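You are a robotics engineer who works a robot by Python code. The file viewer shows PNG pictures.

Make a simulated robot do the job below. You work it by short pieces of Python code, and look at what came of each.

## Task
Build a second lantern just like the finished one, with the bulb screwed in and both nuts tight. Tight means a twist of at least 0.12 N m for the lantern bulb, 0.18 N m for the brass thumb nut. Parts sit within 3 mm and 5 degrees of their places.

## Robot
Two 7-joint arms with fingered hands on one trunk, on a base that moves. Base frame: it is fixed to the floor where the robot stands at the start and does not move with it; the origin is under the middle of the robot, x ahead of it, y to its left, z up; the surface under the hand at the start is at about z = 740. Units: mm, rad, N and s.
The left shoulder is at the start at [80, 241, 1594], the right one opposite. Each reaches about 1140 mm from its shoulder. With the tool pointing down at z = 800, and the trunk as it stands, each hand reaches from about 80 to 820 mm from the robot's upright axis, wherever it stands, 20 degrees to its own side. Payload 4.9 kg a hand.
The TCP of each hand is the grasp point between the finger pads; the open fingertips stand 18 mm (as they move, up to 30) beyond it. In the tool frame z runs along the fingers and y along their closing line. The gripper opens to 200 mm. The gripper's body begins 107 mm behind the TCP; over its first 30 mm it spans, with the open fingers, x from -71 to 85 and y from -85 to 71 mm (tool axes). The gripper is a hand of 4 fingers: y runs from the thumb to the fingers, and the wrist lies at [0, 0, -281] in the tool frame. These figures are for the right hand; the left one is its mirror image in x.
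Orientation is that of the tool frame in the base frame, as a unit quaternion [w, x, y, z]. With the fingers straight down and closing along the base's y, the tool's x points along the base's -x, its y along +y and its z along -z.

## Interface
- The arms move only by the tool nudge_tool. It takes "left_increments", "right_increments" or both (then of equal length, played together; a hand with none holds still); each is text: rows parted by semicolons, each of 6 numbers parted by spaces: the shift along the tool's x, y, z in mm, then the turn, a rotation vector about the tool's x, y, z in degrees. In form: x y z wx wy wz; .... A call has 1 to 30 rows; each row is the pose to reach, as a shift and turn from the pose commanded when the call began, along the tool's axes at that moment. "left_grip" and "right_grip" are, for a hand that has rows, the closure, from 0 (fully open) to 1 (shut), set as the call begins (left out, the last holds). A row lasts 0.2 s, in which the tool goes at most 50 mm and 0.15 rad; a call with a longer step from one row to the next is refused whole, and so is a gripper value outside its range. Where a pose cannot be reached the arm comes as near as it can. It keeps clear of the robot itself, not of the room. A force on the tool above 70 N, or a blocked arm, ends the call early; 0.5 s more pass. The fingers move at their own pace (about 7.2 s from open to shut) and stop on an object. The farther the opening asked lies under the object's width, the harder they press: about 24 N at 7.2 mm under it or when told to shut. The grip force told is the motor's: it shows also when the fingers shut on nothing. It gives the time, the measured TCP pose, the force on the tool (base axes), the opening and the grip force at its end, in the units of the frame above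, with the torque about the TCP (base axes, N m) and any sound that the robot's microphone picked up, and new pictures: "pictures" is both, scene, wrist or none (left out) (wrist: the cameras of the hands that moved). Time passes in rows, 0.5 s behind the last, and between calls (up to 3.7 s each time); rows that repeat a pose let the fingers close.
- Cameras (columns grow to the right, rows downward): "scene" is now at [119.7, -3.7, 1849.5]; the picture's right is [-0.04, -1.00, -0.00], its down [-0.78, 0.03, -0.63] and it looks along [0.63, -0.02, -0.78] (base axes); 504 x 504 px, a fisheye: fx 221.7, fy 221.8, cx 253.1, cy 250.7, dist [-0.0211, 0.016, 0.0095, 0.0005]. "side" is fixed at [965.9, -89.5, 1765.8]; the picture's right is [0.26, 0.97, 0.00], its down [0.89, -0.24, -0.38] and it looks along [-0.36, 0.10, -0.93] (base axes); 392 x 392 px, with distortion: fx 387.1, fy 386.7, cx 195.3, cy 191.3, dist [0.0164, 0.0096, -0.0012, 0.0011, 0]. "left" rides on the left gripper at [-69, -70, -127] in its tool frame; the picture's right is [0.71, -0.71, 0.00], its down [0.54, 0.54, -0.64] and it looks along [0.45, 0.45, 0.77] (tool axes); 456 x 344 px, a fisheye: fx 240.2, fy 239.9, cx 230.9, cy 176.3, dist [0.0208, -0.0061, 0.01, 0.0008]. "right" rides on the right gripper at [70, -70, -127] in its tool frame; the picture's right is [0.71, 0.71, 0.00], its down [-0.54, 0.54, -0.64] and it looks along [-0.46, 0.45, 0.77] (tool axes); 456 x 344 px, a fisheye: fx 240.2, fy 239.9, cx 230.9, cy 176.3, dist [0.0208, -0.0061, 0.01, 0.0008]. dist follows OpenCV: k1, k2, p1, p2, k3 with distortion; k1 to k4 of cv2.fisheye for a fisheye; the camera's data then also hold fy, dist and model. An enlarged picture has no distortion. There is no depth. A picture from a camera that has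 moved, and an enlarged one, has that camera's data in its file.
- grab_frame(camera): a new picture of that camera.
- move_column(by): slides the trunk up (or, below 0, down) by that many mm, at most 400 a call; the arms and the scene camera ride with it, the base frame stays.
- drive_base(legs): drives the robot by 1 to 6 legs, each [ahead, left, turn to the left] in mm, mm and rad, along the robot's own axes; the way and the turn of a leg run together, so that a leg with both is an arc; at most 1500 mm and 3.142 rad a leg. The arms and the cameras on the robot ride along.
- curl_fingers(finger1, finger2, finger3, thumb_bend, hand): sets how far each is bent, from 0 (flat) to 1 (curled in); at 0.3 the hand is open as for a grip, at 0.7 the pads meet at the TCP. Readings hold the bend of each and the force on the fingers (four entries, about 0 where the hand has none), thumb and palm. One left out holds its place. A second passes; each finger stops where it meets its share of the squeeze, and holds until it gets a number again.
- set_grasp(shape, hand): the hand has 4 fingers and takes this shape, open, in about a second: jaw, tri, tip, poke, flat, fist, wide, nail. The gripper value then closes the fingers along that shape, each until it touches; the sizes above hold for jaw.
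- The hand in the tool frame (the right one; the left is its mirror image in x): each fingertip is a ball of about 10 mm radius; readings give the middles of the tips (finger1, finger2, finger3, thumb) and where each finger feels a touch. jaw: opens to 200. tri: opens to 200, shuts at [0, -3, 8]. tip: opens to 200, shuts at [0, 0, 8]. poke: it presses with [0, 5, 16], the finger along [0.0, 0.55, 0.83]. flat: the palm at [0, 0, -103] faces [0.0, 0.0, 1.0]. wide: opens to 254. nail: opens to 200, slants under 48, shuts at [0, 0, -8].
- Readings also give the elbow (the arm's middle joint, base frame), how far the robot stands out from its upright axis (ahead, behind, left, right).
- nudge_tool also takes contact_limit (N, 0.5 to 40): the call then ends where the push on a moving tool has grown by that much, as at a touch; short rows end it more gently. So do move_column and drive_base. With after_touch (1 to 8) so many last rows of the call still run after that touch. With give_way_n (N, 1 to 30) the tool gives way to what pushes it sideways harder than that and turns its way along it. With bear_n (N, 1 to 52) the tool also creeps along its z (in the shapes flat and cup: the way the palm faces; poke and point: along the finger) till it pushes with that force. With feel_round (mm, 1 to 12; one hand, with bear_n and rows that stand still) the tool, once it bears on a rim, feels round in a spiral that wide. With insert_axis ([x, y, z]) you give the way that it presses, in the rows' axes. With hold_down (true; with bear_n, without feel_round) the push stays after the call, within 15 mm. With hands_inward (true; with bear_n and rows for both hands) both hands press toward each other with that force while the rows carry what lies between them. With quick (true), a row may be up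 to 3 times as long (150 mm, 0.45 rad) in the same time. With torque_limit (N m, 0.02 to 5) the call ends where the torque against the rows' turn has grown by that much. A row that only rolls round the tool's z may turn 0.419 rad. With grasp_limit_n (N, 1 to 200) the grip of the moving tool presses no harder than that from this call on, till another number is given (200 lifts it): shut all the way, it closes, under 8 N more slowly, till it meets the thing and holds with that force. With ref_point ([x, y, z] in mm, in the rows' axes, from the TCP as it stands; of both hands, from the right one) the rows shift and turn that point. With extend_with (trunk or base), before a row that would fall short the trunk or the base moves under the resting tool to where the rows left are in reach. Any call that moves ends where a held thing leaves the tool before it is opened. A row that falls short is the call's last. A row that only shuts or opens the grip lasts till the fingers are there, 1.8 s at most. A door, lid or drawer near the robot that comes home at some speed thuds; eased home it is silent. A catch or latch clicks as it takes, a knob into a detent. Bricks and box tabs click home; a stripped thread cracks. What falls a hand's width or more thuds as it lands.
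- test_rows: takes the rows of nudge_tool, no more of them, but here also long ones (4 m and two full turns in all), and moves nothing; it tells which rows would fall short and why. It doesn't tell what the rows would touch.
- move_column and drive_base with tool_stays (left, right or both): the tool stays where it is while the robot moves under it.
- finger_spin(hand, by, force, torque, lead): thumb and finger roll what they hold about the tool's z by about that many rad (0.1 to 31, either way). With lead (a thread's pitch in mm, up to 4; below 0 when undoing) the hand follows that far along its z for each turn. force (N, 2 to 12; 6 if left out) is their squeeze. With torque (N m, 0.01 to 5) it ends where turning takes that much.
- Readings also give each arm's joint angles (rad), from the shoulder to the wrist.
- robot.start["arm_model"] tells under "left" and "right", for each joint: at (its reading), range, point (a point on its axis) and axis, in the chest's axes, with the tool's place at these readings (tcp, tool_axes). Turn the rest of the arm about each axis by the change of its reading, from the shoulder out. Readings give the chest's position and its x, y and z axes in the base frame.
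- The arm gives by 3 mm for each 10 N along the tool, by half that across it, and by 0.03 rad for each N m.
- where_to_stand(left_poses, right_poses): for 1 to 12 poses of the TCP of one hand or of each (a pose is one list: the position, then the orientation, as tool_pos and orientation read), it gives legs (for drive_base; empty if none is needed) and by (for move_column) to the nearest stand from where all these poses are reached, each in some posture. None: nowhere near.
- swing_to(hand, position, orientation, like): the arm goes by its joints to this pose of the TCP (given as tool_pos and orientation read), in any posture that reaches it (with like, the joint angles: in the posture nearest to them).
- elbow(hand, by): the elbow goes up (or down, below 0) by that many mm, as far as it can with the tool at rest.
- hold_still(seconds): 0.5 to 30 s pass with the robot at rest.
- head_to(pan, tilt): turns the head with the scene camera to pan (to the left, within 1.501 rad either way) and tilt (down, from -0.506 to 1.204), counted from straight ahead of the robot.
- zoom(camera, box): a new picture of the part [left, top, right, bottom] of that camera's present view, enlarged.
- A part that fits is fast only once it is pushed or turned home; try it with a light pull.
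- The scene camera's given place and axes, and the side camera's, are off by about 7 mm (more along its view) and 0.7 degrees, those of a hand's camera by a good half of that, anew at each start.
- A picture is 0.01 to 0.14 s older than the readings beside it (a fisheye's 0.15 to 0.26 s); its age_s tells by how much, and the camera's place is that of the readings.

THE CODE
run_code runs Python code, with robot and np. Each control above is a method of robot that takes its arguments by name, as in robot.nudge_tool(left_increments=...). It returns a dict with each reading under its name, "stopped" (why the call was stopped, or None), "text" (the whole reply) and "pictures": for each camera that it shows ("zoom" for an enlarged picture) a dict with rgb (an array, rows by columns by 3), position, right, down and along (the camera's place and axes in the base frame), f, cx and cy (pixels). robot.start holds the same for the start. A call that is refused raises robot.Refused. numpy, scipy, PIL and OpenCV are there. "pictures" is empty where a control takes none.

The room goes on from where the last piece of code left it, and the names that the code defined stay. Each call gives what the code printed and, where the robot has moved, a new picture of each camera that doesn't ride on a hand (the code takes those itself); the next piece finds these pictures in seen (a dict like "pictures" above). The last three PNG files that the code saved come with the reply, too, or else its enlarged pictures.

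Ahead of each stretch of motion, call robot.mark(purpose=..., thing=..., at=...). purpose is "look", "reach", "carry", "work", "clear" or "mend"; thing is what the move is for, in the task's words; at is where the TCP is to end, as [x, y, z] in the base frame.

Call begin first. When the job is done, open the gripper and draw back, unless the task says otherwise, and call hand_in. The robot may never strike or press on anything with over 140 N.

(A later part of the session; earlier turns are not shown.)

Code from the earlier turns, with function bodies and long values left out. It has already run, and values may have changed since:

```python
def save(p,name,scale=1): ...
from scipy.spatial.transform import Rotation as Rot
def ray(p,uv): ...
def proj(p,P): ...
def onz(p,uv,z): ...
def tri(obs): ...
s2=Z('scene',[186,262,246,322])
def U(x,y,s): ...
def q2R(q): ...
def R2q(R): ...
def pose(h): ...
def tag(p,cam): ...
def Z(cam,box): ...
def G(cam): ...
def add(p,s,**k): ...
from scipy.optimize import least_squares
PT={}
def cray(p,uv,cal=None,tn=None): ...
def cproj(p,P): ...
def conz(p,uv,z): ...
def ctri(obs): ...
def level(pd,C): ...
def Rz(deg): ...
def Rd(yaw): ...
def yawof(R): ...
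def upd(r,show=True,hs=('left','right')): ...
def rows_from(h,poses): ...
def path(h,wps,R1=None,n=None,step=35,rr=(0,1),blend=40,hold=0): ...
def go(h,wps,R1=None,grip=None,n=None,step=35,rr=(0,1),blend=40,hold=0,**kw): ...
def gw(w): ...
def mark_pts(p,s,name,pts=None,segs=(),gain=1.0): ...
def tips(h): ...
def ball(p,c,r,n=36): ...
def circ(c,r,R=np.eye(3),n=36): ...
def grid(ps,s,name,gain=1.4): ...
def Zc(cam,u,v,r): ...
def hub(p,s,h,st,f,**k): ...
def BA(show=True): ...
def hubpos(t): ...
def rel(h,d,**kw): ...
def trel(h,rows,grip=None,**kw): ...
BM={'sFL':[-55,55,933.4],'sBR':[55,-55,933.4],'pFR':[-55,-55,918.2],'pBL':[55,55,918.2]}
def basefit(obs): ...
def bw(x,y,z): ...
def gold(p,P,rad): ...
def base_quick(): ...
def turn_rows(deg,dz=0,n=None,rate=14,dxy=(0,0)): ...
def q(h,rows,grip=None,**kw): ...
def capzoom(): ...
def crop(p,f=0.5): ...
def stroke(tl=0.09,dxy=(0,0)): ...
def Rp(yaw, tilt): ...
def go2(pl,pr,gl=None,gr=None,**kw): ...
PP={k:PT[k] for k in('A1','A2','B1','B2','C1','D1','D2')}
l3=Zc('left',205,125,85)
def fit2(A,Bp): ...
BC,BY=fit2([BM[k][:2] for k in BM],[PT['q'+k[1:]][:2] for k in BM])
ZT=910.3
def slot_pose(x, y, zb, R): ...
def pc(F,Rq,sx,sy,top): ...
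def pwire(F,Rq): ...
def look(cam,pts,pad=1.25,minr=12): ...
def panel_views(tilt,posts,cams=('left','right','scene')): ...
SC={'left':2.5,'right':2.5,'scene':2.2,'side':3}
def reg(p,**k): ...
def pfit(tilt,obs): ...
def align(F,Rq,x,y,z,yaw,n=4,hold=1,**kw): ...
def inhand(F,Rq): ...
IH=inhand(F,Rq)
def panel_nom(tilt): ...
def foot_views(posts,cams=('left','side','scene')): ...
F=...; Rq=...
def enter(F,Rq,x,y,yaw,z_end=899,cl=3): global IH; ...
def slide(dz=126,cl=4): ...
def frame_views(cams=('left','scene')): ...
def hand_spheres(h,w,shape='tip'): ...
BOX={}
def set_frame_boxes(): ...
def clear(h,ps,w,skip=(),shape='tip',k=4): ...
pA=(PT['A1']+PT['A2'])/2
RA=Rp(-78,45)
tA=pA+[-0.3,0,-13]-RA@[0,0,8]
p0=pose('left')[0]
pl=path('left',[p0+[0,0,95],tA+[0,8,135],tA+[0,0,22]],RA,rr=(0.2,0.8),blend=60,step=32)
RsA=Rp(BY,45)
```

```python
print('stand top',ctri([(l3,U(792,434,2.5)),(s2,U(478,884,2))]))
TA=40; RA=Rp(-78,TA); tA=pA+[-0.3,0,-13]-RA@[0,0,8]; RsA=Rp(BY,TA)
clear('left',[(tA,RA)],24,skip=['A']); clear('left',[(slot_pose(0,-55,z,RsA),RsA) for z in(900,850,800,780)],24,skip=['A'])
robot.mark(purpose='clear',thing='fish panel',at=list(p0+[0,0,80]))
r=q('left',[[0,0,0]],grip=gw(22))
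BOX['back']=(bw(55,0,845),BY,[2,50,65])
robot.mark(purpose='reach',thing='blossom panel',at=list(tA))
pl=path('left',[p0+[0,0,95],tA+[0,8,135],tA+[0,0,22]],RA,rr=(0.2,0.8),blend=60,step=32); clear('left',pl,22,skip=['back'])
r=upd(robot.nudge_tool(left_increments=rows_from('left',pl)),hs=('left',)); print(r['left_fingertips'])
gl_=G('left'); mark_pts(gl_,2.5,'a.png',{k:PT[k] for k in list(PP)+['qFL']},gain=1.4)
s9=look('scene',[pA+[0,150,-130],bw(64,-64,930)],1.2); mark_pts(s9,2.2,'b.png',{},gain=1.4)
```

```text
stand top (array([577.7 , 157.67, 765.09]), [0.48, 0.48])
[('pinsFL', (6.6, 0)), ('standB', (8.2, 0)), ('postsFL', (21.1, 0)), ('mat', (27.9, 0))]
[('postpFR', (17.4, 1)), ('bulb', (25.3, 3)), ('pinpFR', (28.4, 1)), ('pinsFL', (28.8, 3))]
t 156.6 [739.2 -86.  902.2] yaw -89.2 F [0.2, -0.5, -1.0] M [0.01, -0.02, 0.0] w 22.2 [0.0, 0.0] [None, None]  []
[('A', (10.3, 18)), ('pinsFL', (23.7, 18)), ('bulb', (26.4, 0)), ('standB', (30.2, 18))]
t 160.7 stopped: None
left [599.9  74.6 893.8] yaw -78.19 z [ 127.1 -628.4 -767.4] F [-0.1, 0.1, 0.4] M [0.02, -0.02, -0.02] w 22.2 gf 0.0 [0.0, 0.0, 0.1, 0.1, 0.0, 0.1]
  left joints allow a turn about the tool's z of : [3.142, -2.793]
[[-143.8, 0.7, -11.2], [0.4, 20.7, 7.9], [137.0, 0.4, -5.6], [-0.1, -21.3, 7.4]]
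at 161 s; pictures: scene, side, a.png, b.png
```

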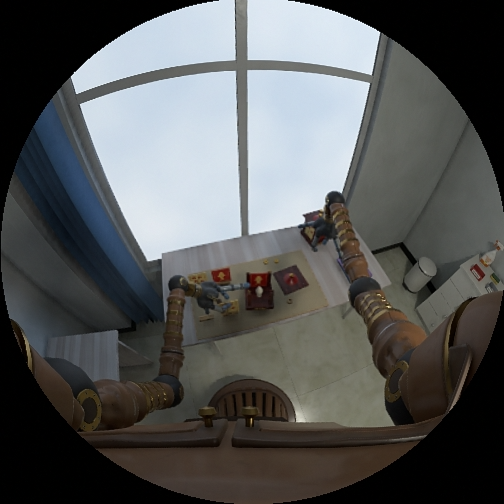

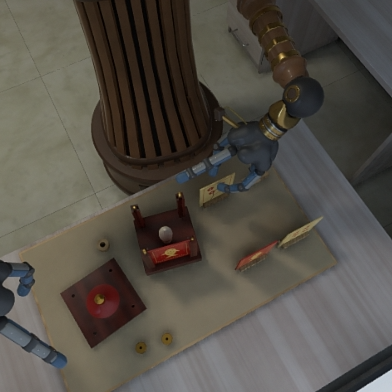

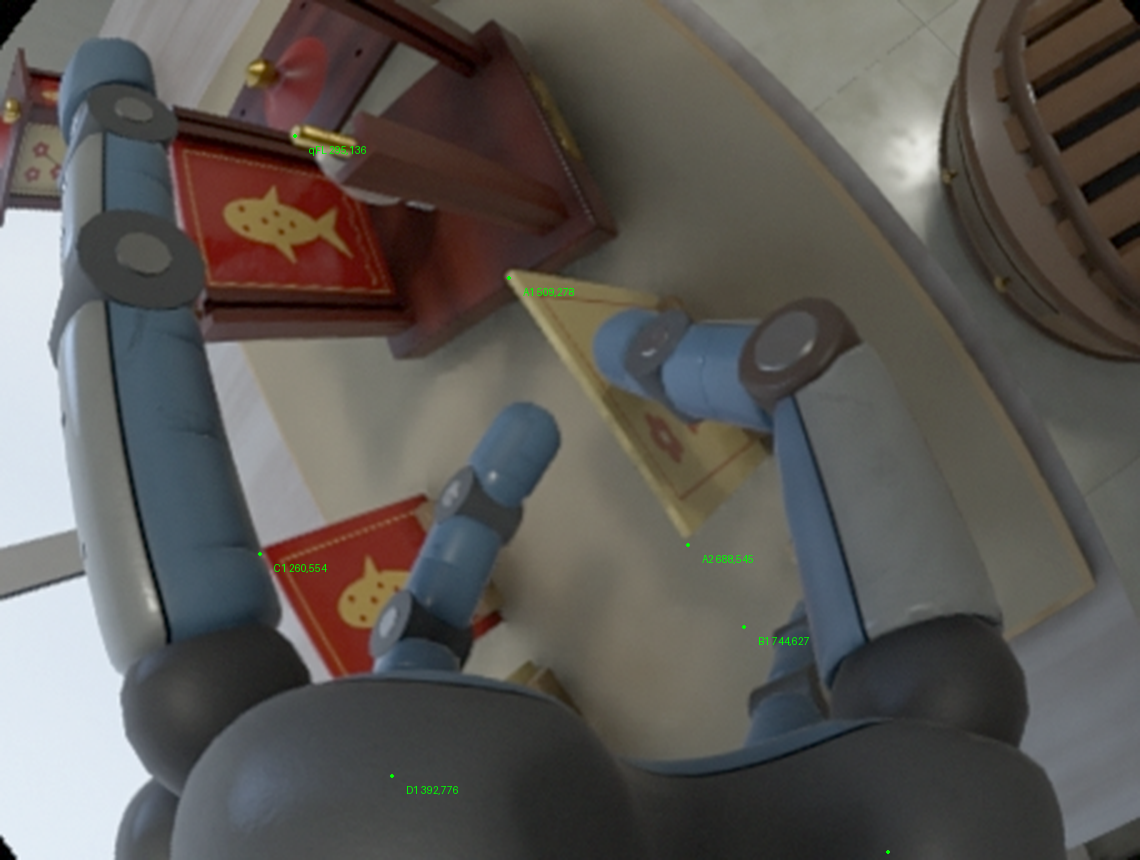

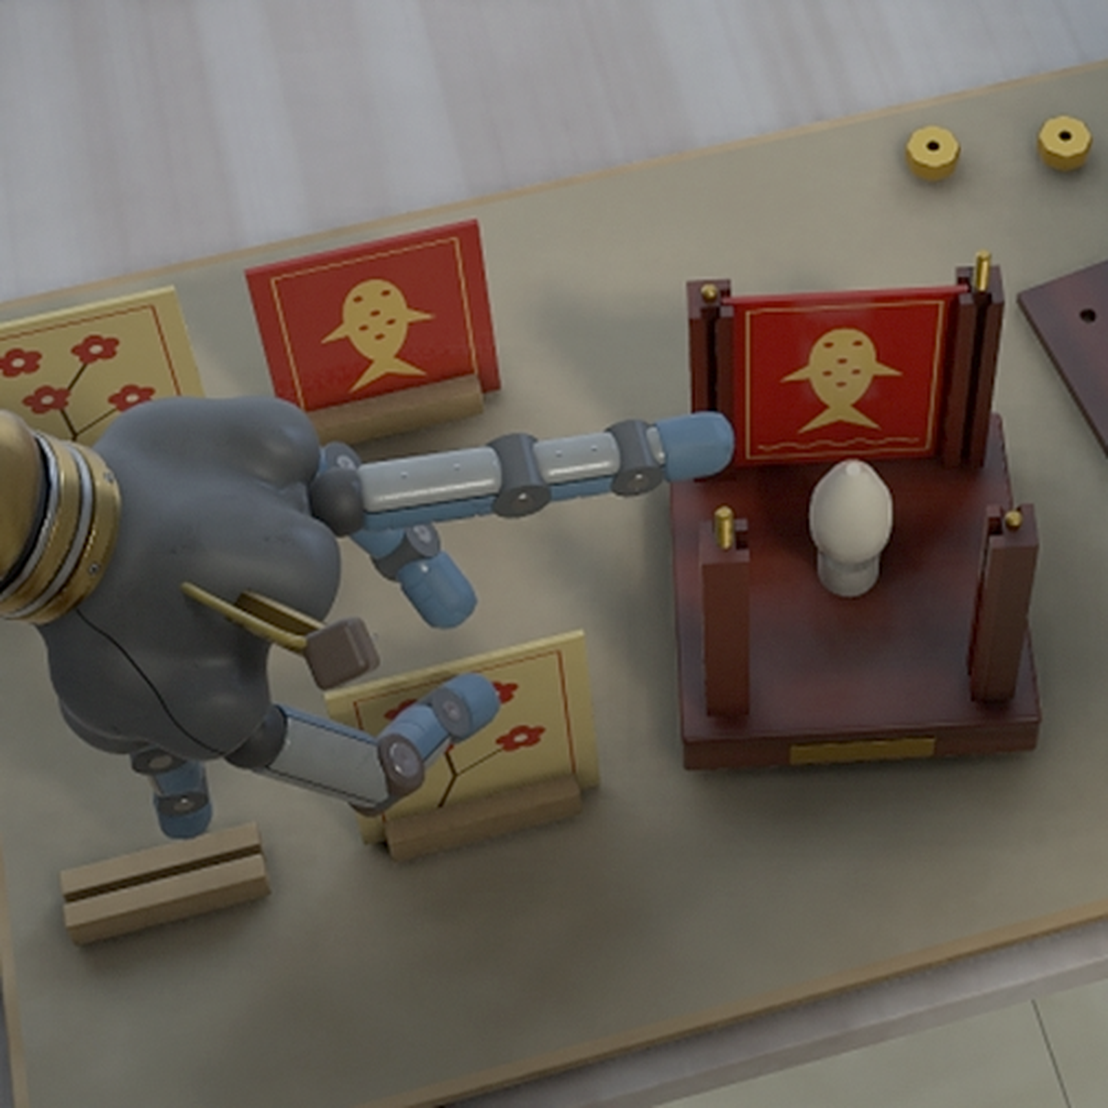

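```python
def pick(t,R):
    r=go('left',[t],R,grip=gw(14),n=3,hold=1)
    r=q('left',[[0,0,0]],grip=1,grasp_limit_n=16); return r
def nominal_IH(tilt,depth=13,lean=2):
    Ry=Rot.from_euler('y',tilt,degrees=True).as_matrix()@Rot.from_euler('x',lean,degrees=True).as_matrix()
    return np.array([0,0,8.])+Ry@[0,0,130-depth],Ry
def slot_tcp(x,y,z,yaw):
    R=Rd(BY+yaw)@IH[1].T; return bw(x,y,z)-R@IH[0],R
print(IH[0],nominal_IH(18,14)[0])
r=pick(tA+[0,1,0.5],RA)
IH=nominal_IH(TA,12.5)
if r['left_finger forces'][1]>8:
    hv,Rs=slot_tcp(-5,-55,924,0); p0=pose('left')[0]
    robot.mark(purpose='carry',thing='blossom panel',at=list(slot_tcp(0,-55,780,0)[0]))
    pl=path('left',[[p0[0],p0[1],1085],[hv[0],hv[1],1085],hv],Rs,n=30,rr=(0.3,0.9),blend=45)
    clear('left',pl,2,skip=['A'])
    print(min(np.linalg.norm(np.maximum(np.abs((PT['qFL']-[0,0,dz]-(p+R@IH[0]))@(R@IH[1])+[0,0,65])-[50,1.5,65],0)) for p,R in pl for dz in(0,22,60)))
    t=robot.test_rows(left_increments=rows_from('left',pl))['text']; print(t)
    if t.startswith('every'):
        r=upd(robot.nudge_tool(left_increments=rows_from('left',pl)),hs=('left',))
        V=panel_views(TA,['pFR','sBR'],('left','side','scene'))
```

```text
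[ 34.28  -1.75 117.78] [ 35.82  -4.05 118.26]
t 162.7 stopped: None
left [603.5  75.3 868.7] yaw -77.87 z [ 135.8 -625.1 -768.6] F [-0.1, -0.1, -0.1] M [0.04, 0.01, -0.03] w 13.4 gf 2.2 [0.1, 0.1, 0.1, 0.0, 0.1, 0.0]
  left joints allow a turn about the tool's z of : [3.142, -2.793]
t 163.8 [601.1  75.  869. ] yaw -77.9 F [0.0, -0.6, 0.9] M [0.0, -0.01, 0.0] w 0.3 [11.8, 11.8] [[-0.2, 2.1, 7.4], [0.1, -1.5, 7.3]]  []
[('pinsFL', (6.4, 0)), ('standB', (9.4, 0)), ('postsFL', (21.3, 0)), ('mat', (29.1, 0))]
29.135124236642127
every row is in reach
left fingertips at the last pose, as now bent (base frame): [[779.0, -146.0, 1148.0], [681.0, -134.0, 1044.0], [560.0, -141.0, 965.0], [681.0, -151.0, 1044.0]]
t 170.4 stopped: None
left [ 676.3 -143.9 1049.7] yaw 0.13 z [ 641.1   28.5 -766.9] F [-0.2, 1.1, -0.9] M [0.0, -0.01, 0.02] w 0.3 gf 15.8 [0.0, 14.7, 0.0, 0.0, 14.6, 0.0]
  left_touch : [None, [0.8, 2.0, 7.0], None, [0.1, -1.0, 8.1]]
  left joints allow a turn about the tool's z of : [6.283, -0.698]
at 170 s; pictures: scene, side, a.png, b.png, c.png
```

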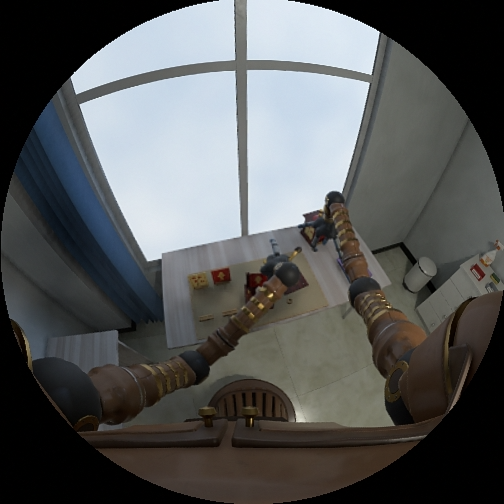

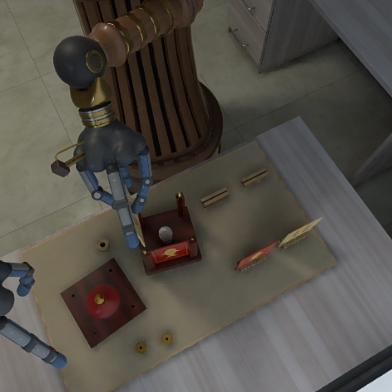

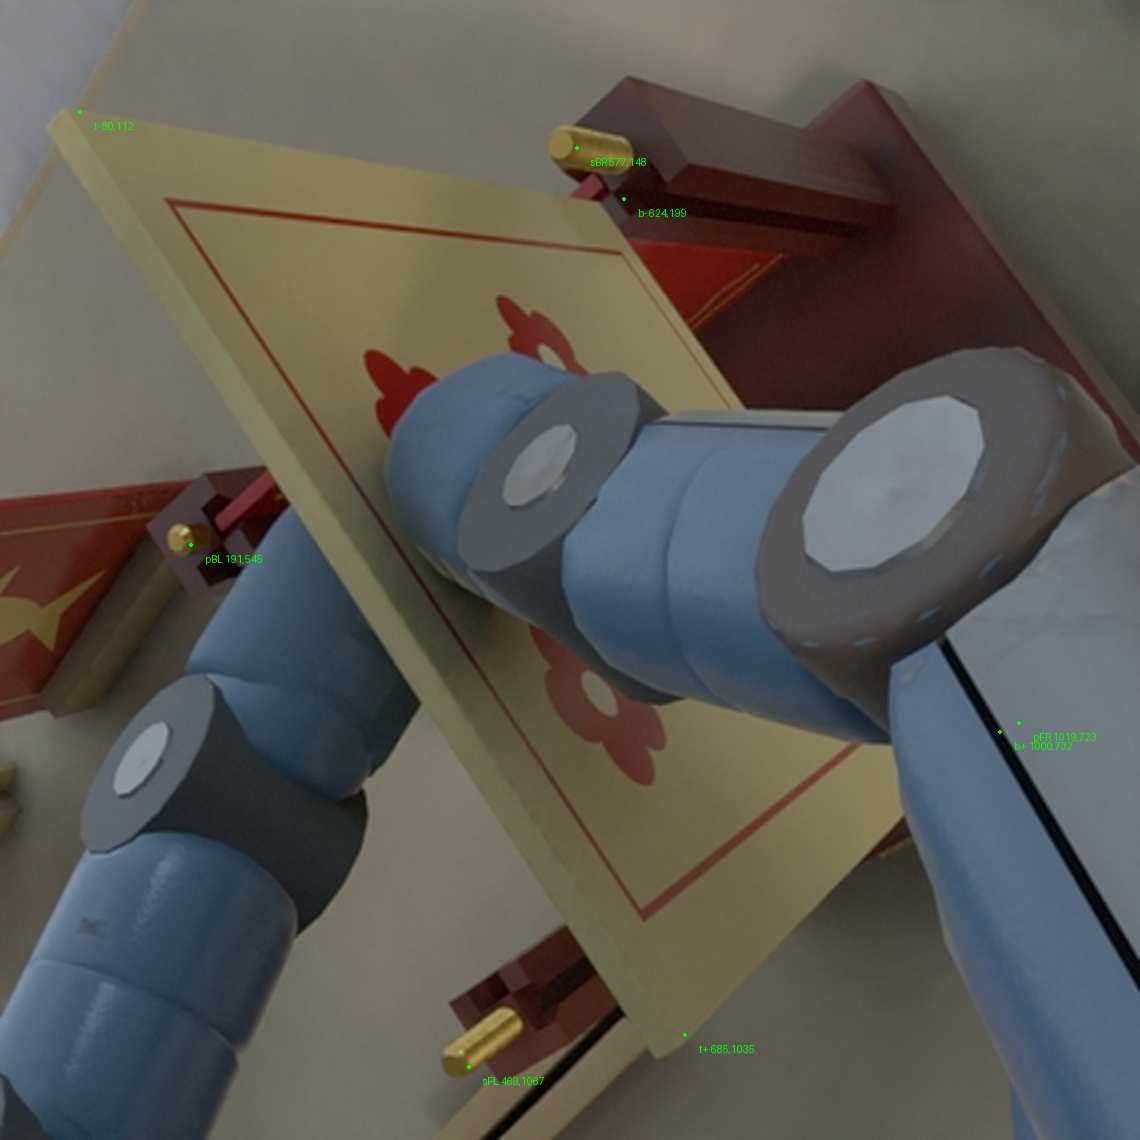

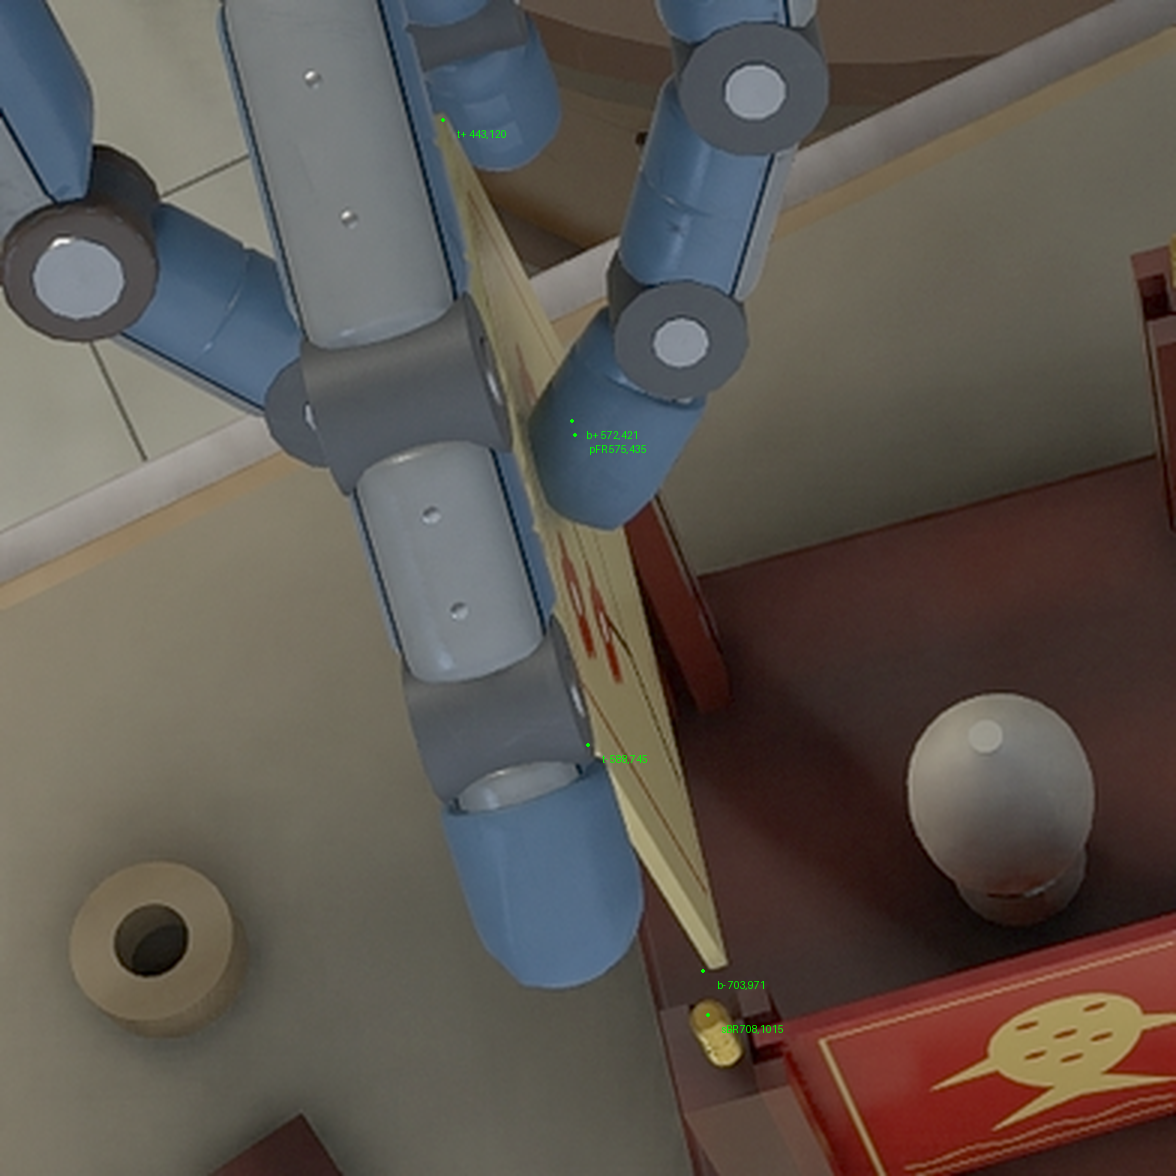

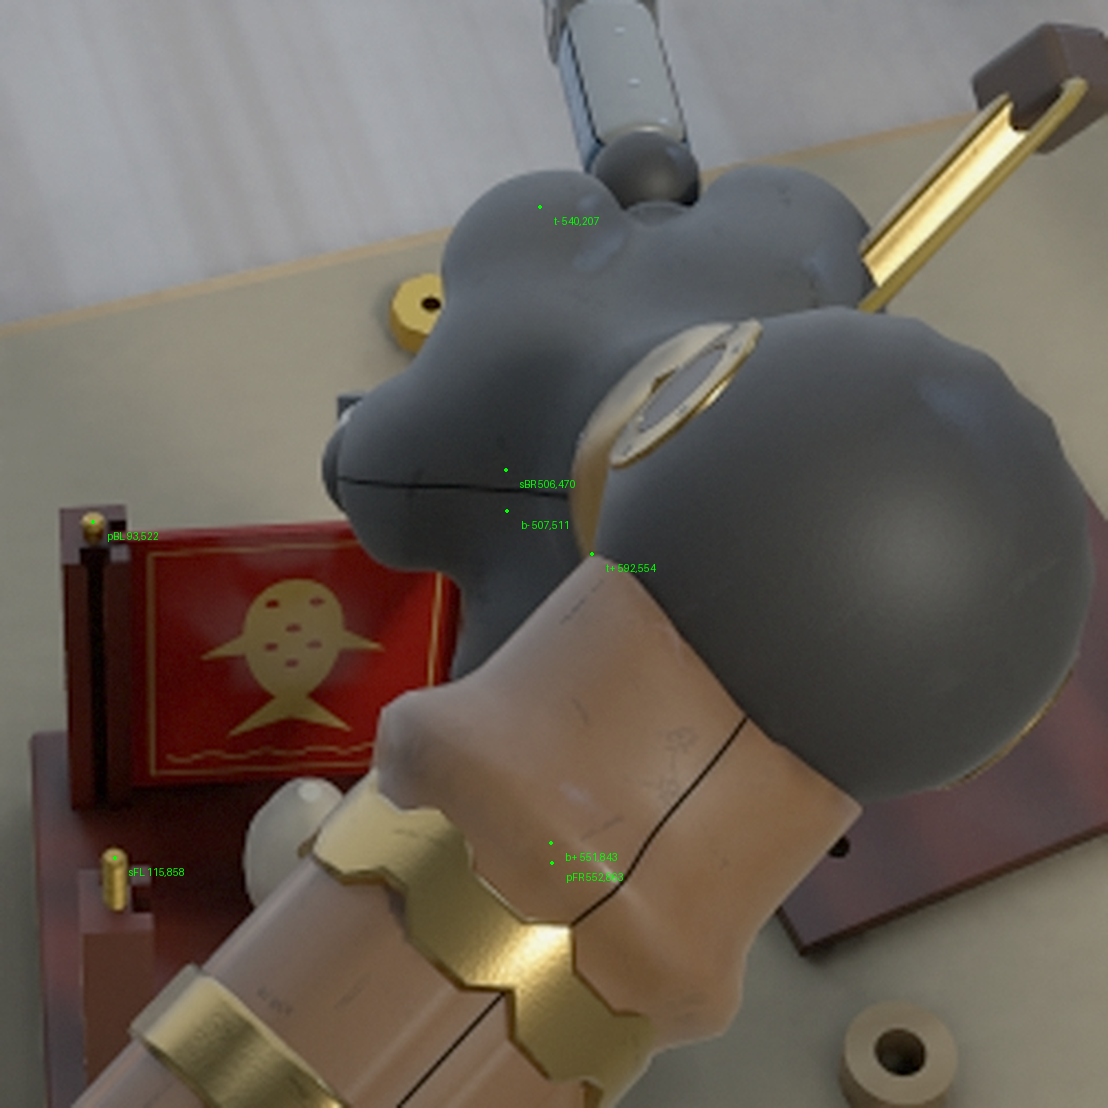

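```python
old=V; V=panel_views(TA,['pFR','sBR'],('left','right','side')); print(old['left']['position'],V['left']['position'],old['left']['age_s'],V['left']['age_s'])
```

```text
[ 648.5 -218.1 1189.1] [ 648.5 -218.1 1189.1] 0.221 0.221
at 170 s; pictures: a.png, b.png, c.png
```

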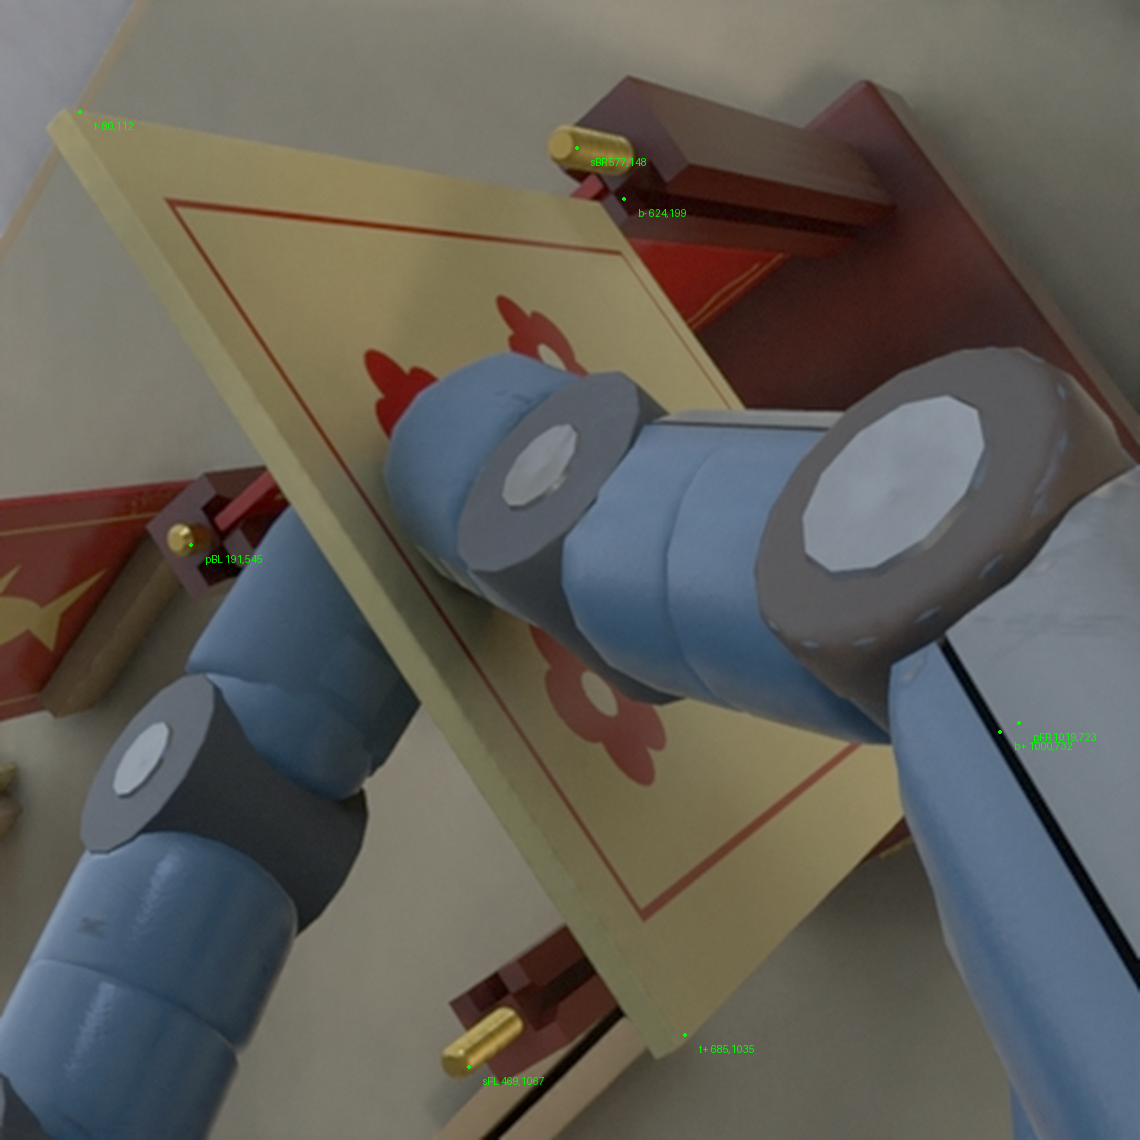

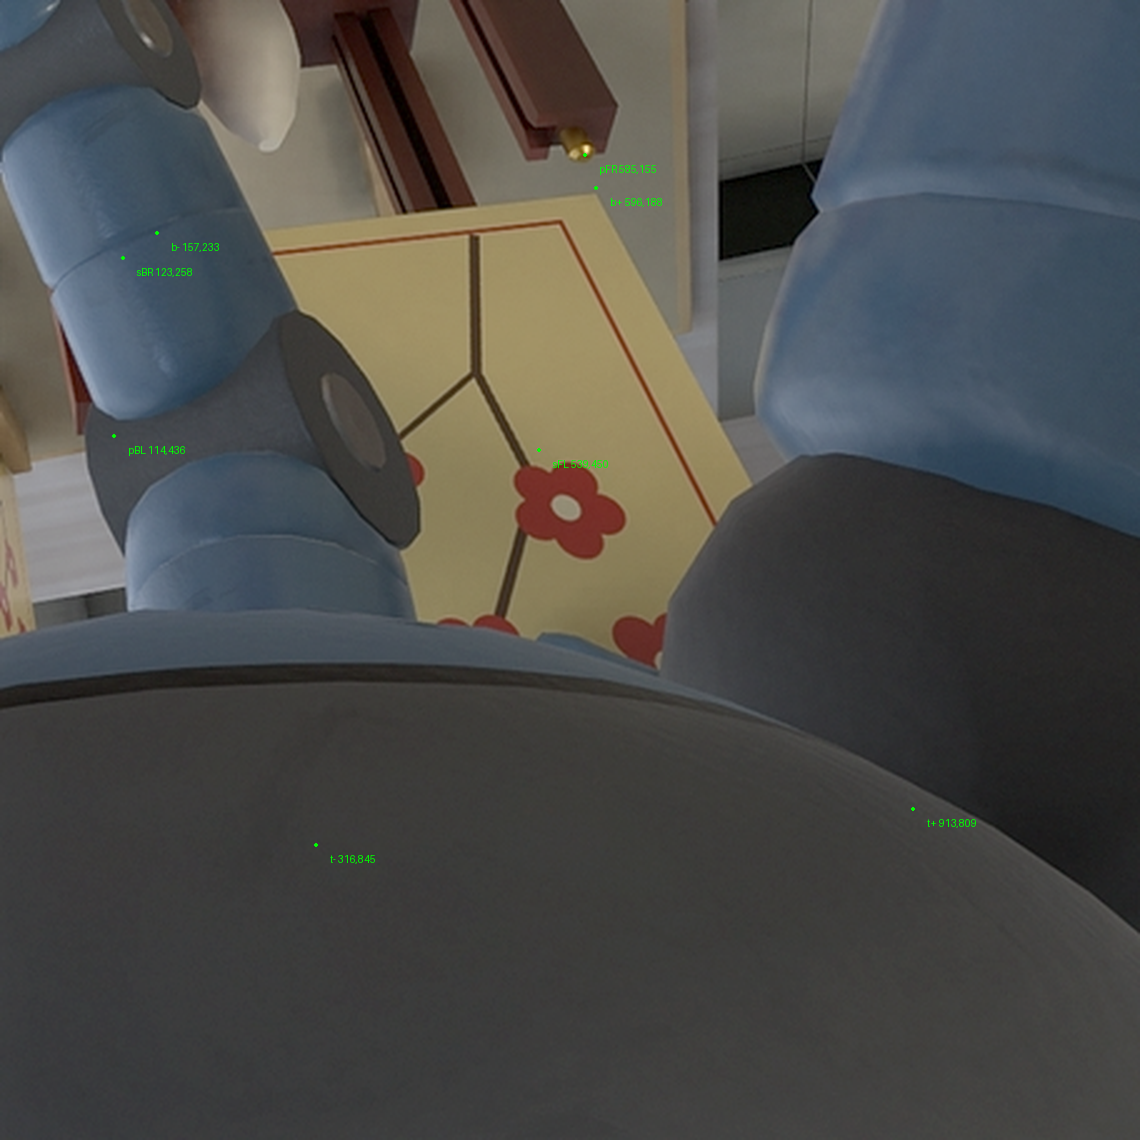

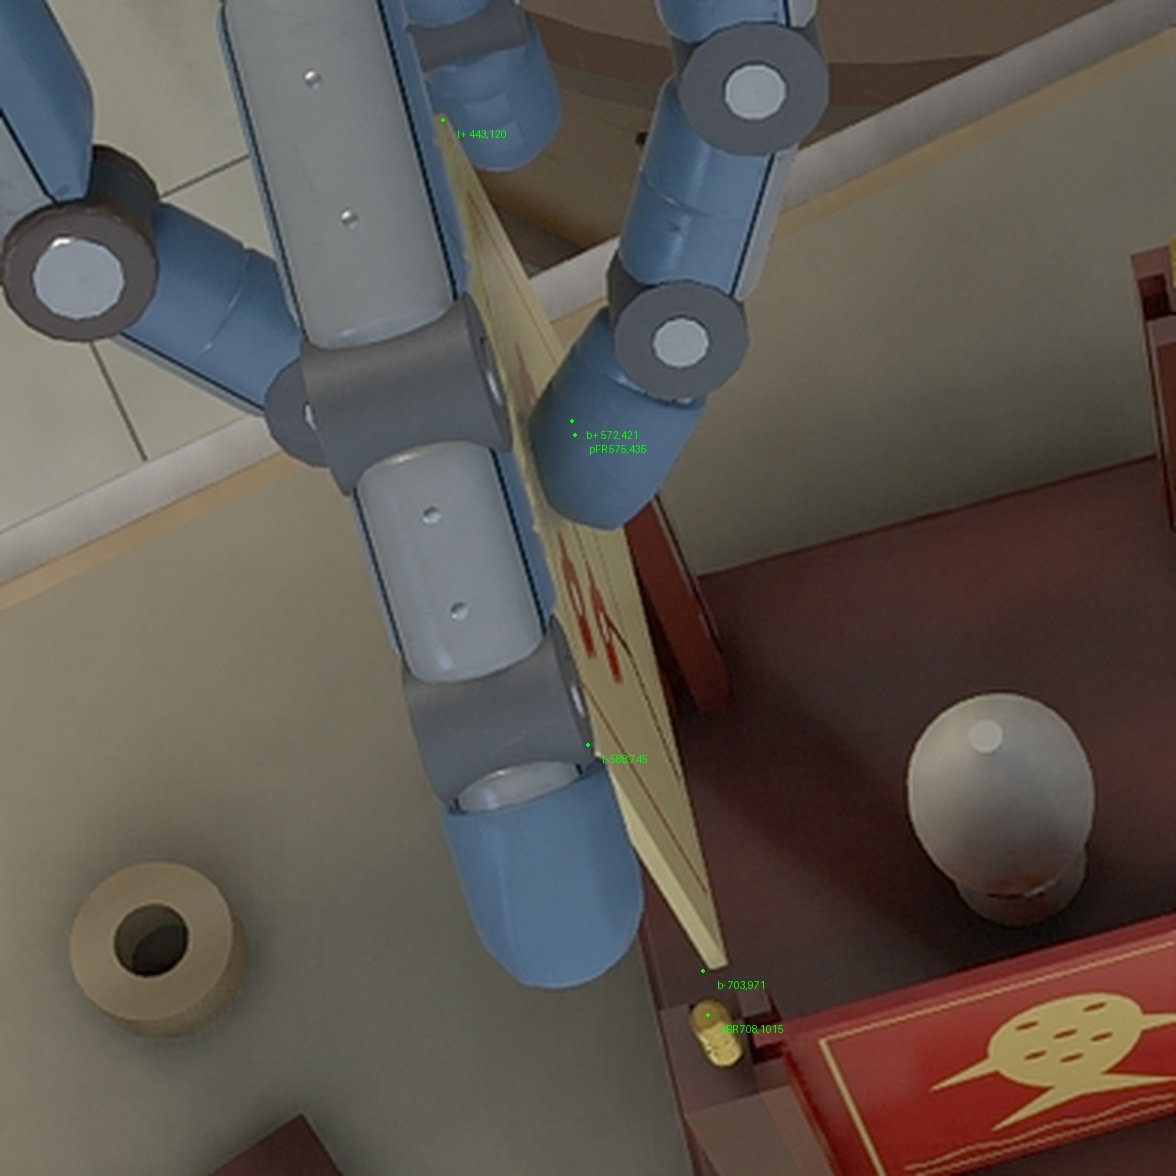

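```python
l,rr_,d=V['left'],V['right'],V['side']
reg(l,qBR=(561,145),qBL=(179,539),qFL=(456,1063)); reg(d,qBR=(708,1016),bulb2=(985,736)); reg(rr_,qFR=(581,153),bulb2=(267,146))
F,Rq=pfit(TA,[(l,(-1,-1,0),(599,201)),(l,(-1,-1,1),(68,108)),(l,(-1,1,1),(47,127)),(l,(1,-1,1),(682,1042)),(l,(1,1,1),(657,1059)),(d,(-1,1,0),(727,965)),(d,(-1,-1,0),(709,969)),(d,(1,1,1),(444,114)),(rr_,(1,-1,0),(597,195))])
IH=inhand(F,Rq); print(IH[0])
if np.linalg.norm(F-bw(-5,-55,924))<7:
    r=align(F,Rq,0,-55,919,0,hold=2)
    V=foot_views(['pFR','sBR'],('left','side','right'))
```

```text
reg left [ 1.76 -2.14 -1.29  0.56  1.83 -1.26] 1.4
reg side [-0.03 -0.07  0.07  0.01  0.04 -0.18] 0.6
reg right [ 0.33  0.26 -0.24 -0.27  0.76 -0.3 ] 1.5
res [-0.3 -0.2 -0.3 -0.7  0.2  0.6  0.6 -0.2 -0.2 -0.8 -0.4 -1.6 -0.4 -1.2
  1.6 -2.9 -1.2  0.1]
b -1 [ 45.72 -51.82 928.15]
b 1 [-54.27 -51.23 927.14]
t -1 [  44.38  -54.95 1058.11]
t 1 [ -55.62  -54.36 1057.09]
[74.66 -1.13 96.72]
t 171.6 stopped: None
left [ 681.4 -144.4 1041.5] yaw 0.30 z [ 637.7   10.1 -770.2] F [-0.6, 0.8, 1.1] M [-0.01, -0.02, -0.01] w 0.3 gf 15.8 [0.0, 14.5, 0.1, 0.0, 14.6, 0.0]
  left_mean force : [0.03, -0.26, -0.2]
  left_touch : [None, [-0.1, 1.8, 6.9], None, [0.0, -0.9, 8.8]]
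  right_mean force : [-0.55, 0.08, 0.04]
  left joints allow a turn about the tool's z of : [6.283, -0.698]
left {'pFR': [845.0, 1003.0], 'sBR': [214.0, 171.0]}
side {'pFR': [481.0, 141.0], 'sBR': [672.0, 982.0]}
right {'pFR': [931.0, 470.0], 'sBR': [160.0, 642.0]}
at 172 s; pictures: scene, side, a.png, b.png, c.png
```

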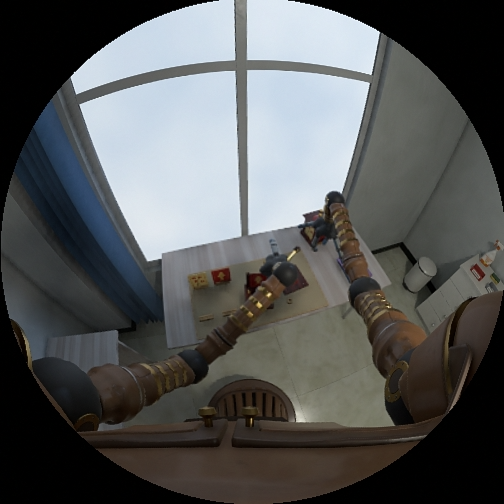

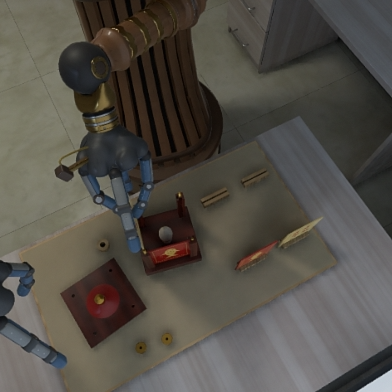

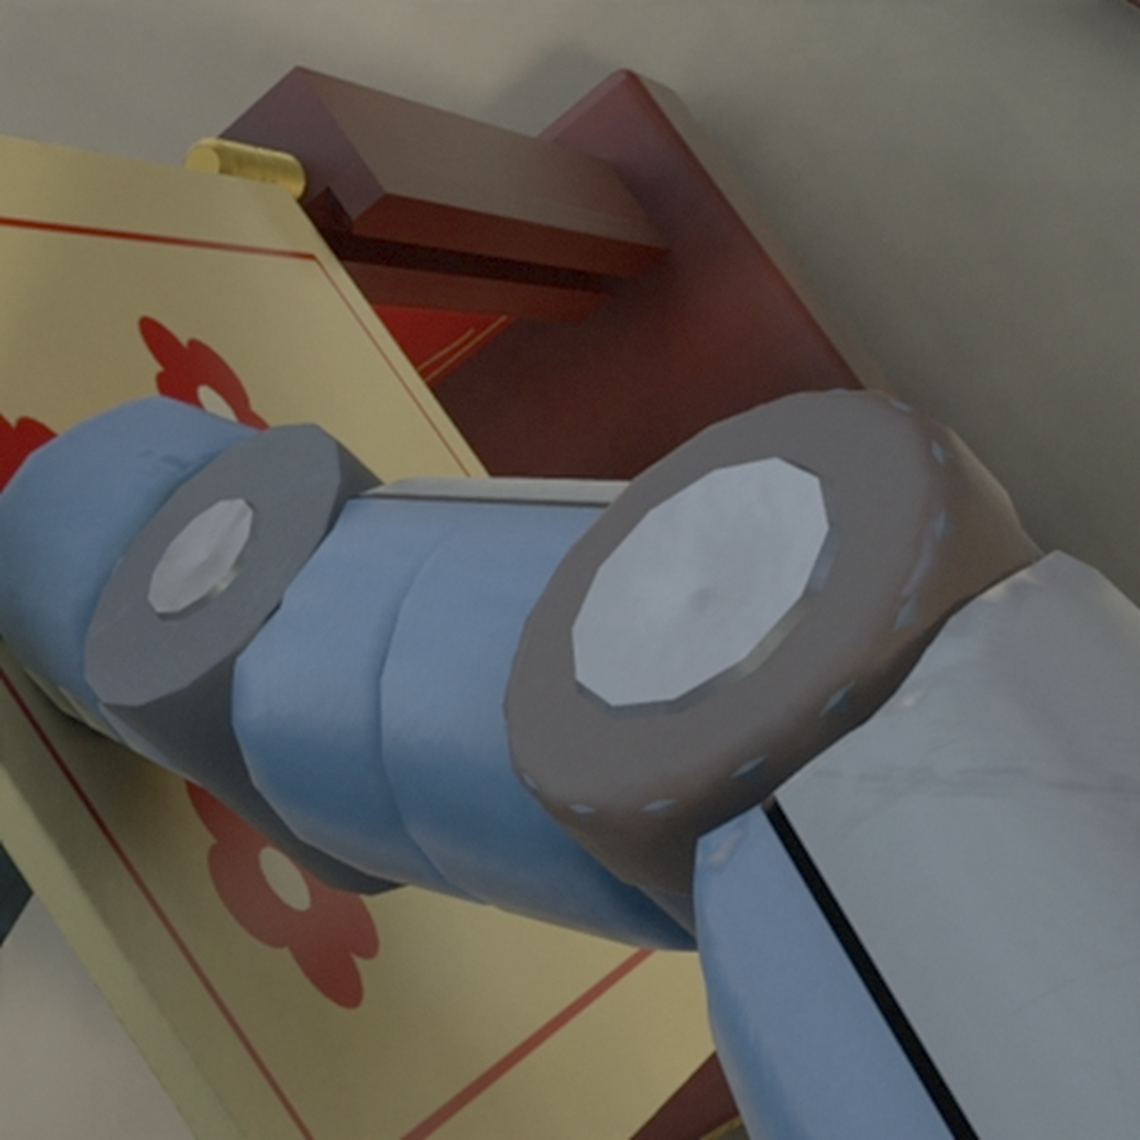

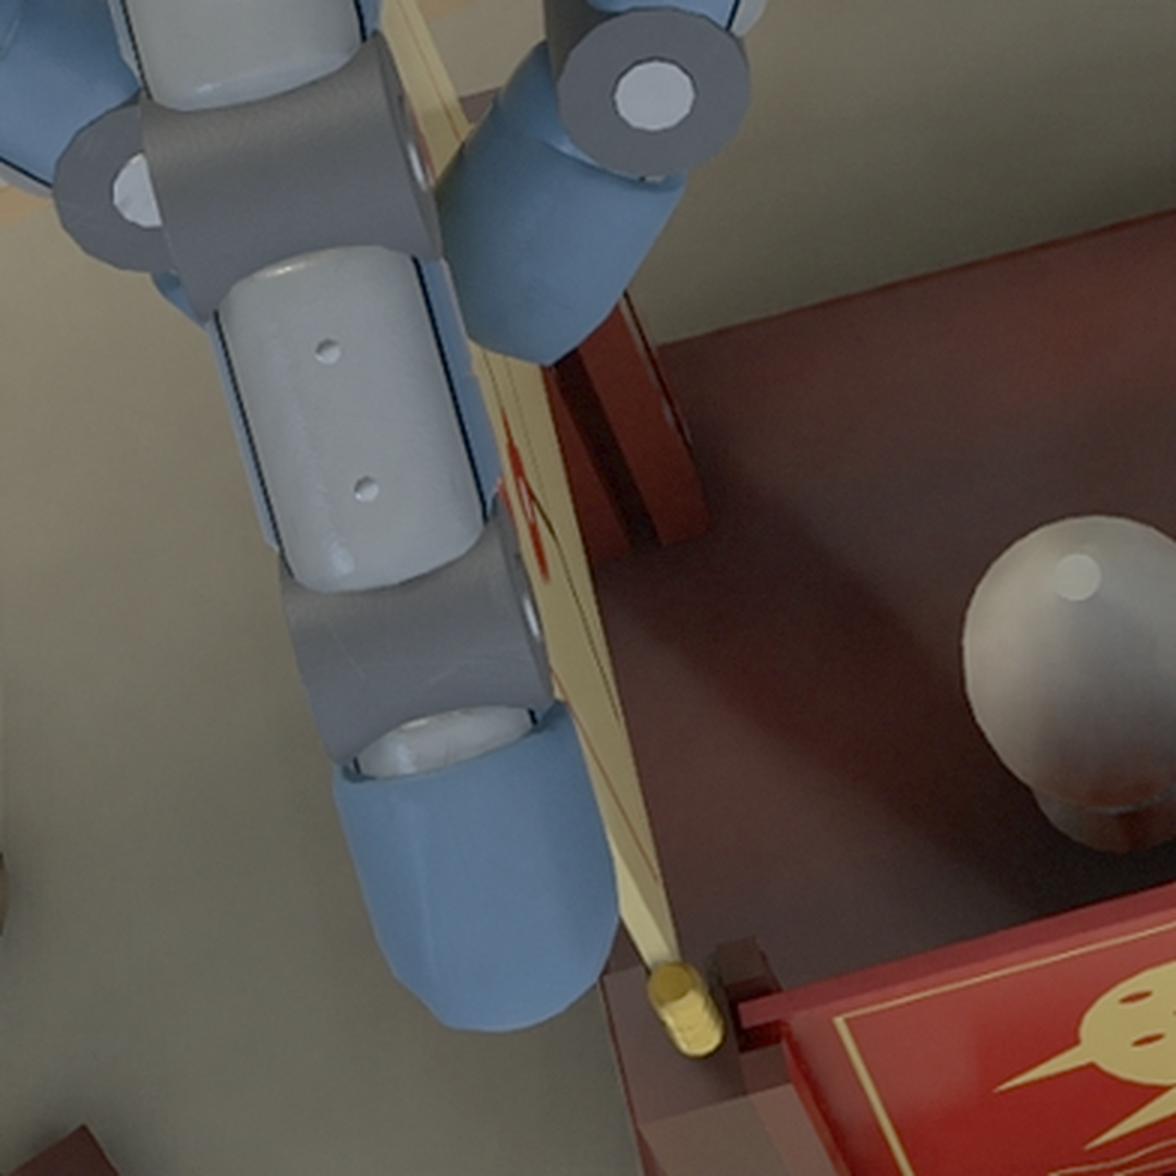

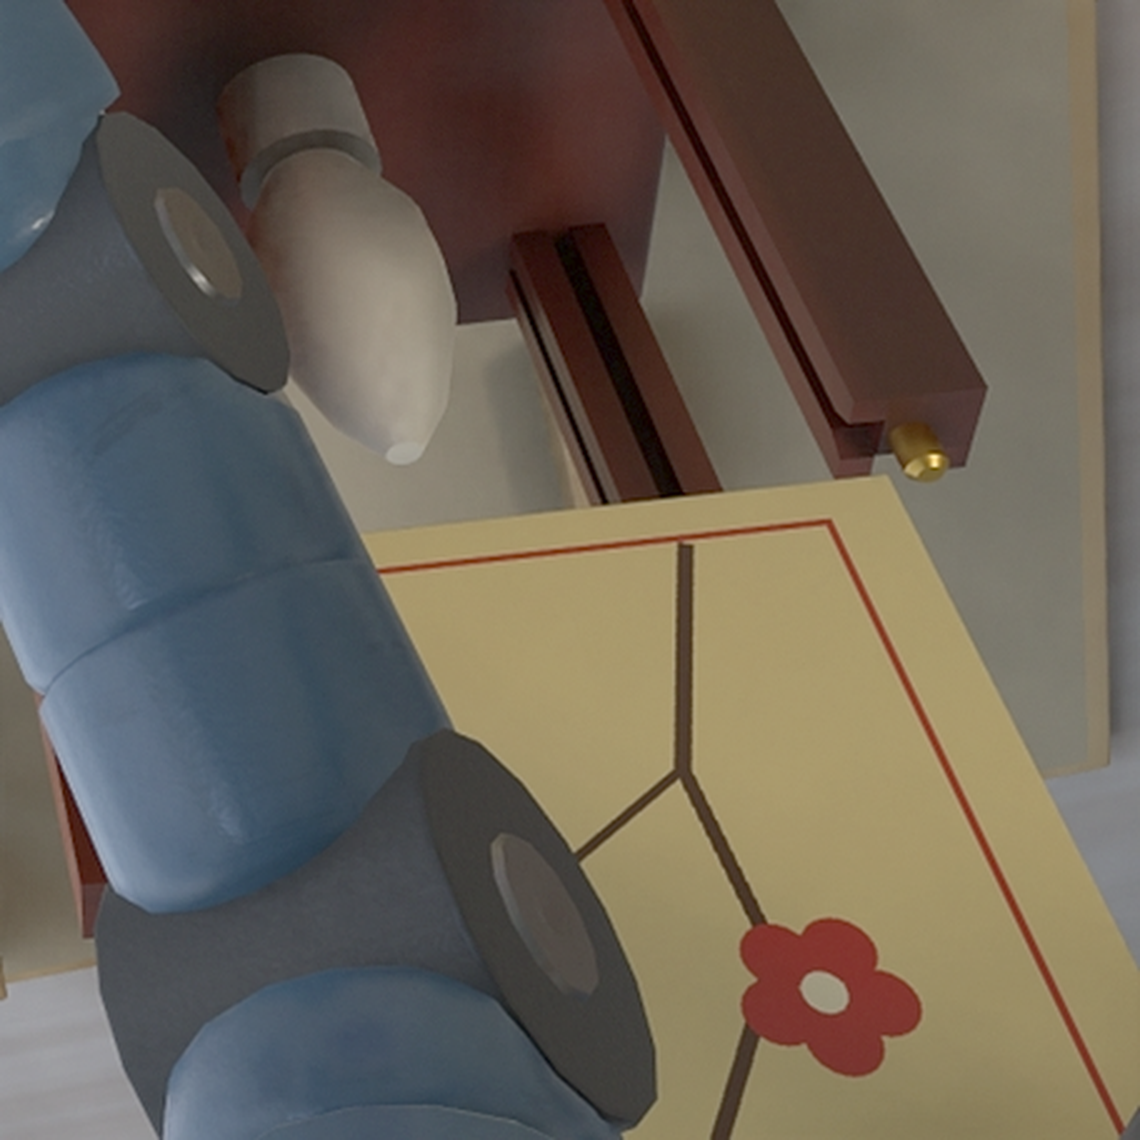

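```python
def pfit(obs,lines=(),wr=1.0):
    F0,Rq0=panel_nom(0)
    def get(x): return F0+x[:3],Rot.from_rotvec(x[3:]/100).as_matrix()@Rq0
    def f(x):
        F,Rq=get(x); o=[cproj(p,pc(F,Rq,*c))-U(*uv,SC[p['cam']]) for p,c,uv in obs]
        for p,c1,c2,uv in lines:
            a,b_=cproj(p,pc(F,Rq,*c1)),cproj(p,pc(F,Rq,*c2)); t=(b_-a)/np.linalg.norm(b_-a); v=np.array(U(*uv,SC[p['cam']]))-a
            o.append([t[0]*v[1]-t[1]*v[0]])
        return np.concatenate(o+[wr*x[3:]])
    s=least_squares(f,np.zeros(6),loss='soft_l1'); F,Rq=get(s.x)
    print('res',s.fun.round(1)); 
    for t in(0,1):
        for sx in(-1,1): print('bt'[t],sx,Rz(-BY)@(pc(F,Rq,sx,0,t)-bw(0,0,0)))
    return F,Rq
def corner_pts():
    for n,v in BM.items():
        for a in(-1,1):
            for b_ in(-1,1): PT[n[1:]+'_'+'mp'[a>0]+'mp'[b_>0]]=bw(v[0]+9*a,v[1]+9*b_,ZT)
corner_pts()
l,rr_,d=V['left'],V['right'],V['side']
reg(l,qBR=(203,162),BR_pm=(297,67),BR_mm=(385,193)); reg(d,qBR=(673,984),bulb2=(1078,577)); reg(rr_,qFR=(927,467),bulb2=(403,453),FR_mm=(987,386),FR_mp=(966,466))
F,Rq=pfit([(l,(-1,-1,0),(286,187)),(rr_,(1,-1,0),(887,475))],[(l,(-1,-1,0),(-1,-1,1),(0,136)),(l,(-1,-1,0),(1,-1,0),(488,476)),(l,(1,-1,0),(1,-1,1),(715,1055)),(d,(-1,1,0),(1,1,0),(678,958)),(d,(-1,1,0),(1,1,0),(541,368)),(rr_,(1,-1,0),(1,-1,1),(1140,977)),(rr_,(1,-1,0),(-1,-1,0),(362,534))],wr=3)
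```

```text
reg left [ 1.48 -0.37 -0.51  0.2   0.71 -0.84] 2.4
reg side [-0.15  0.06 -0.06 -0.08  0.12 -0.03] 0.4
reg right [ 0.12  0.18 -0.05  0.1   0.03 -0.34] 3.4
res [-0.1 -0.3  1.1  0.1  0.1  0.3 -2.5 -0.6 -0.1  1.6 -0.4 -0.  -0.2 -0.2]
b -1 [ 51.28 -56.04 919.4 ]
b 1 [-48.71 -55.71 918.76]
t -1 [  50.46  -55.69 1049.4 ]
t 1 [ -49.54  -55.36 1048.76]
at 172 s; pictures: none, as the robot has not moved
```

```python
r=enter(F,Rq,0,-55,0)
V=foot_views(['pFR','sBR'],('left','right'))
```

```text
t 174.1 stopped: None
left [ 681.5 -142.7 1019.3] yaw 0.85 z [ 629.8   18.4 -776.5] F [0.1, 0.5, 0.0] M [-0.01, 0.01, 0.0] w 0.3 gf 16.0 [0.0, 14.7, 0.0, 0.1, 14.6, 0.0]
  left_touch : [None, [0.6, 2.6, 7.2], None, [-0.6, -1.2, 8.3]]
  left joints allow a turn about the tool's z of : [6.283, -0.524]
left {'pFR': [841.0, 1006.0], 'sBR': [221.0, 179.0]}
right {'pFR': [932.0, 489.0], 'sBR': [160.0, 661.0]}
at 174 s; pictures: scene, side, a.png, b.png
```

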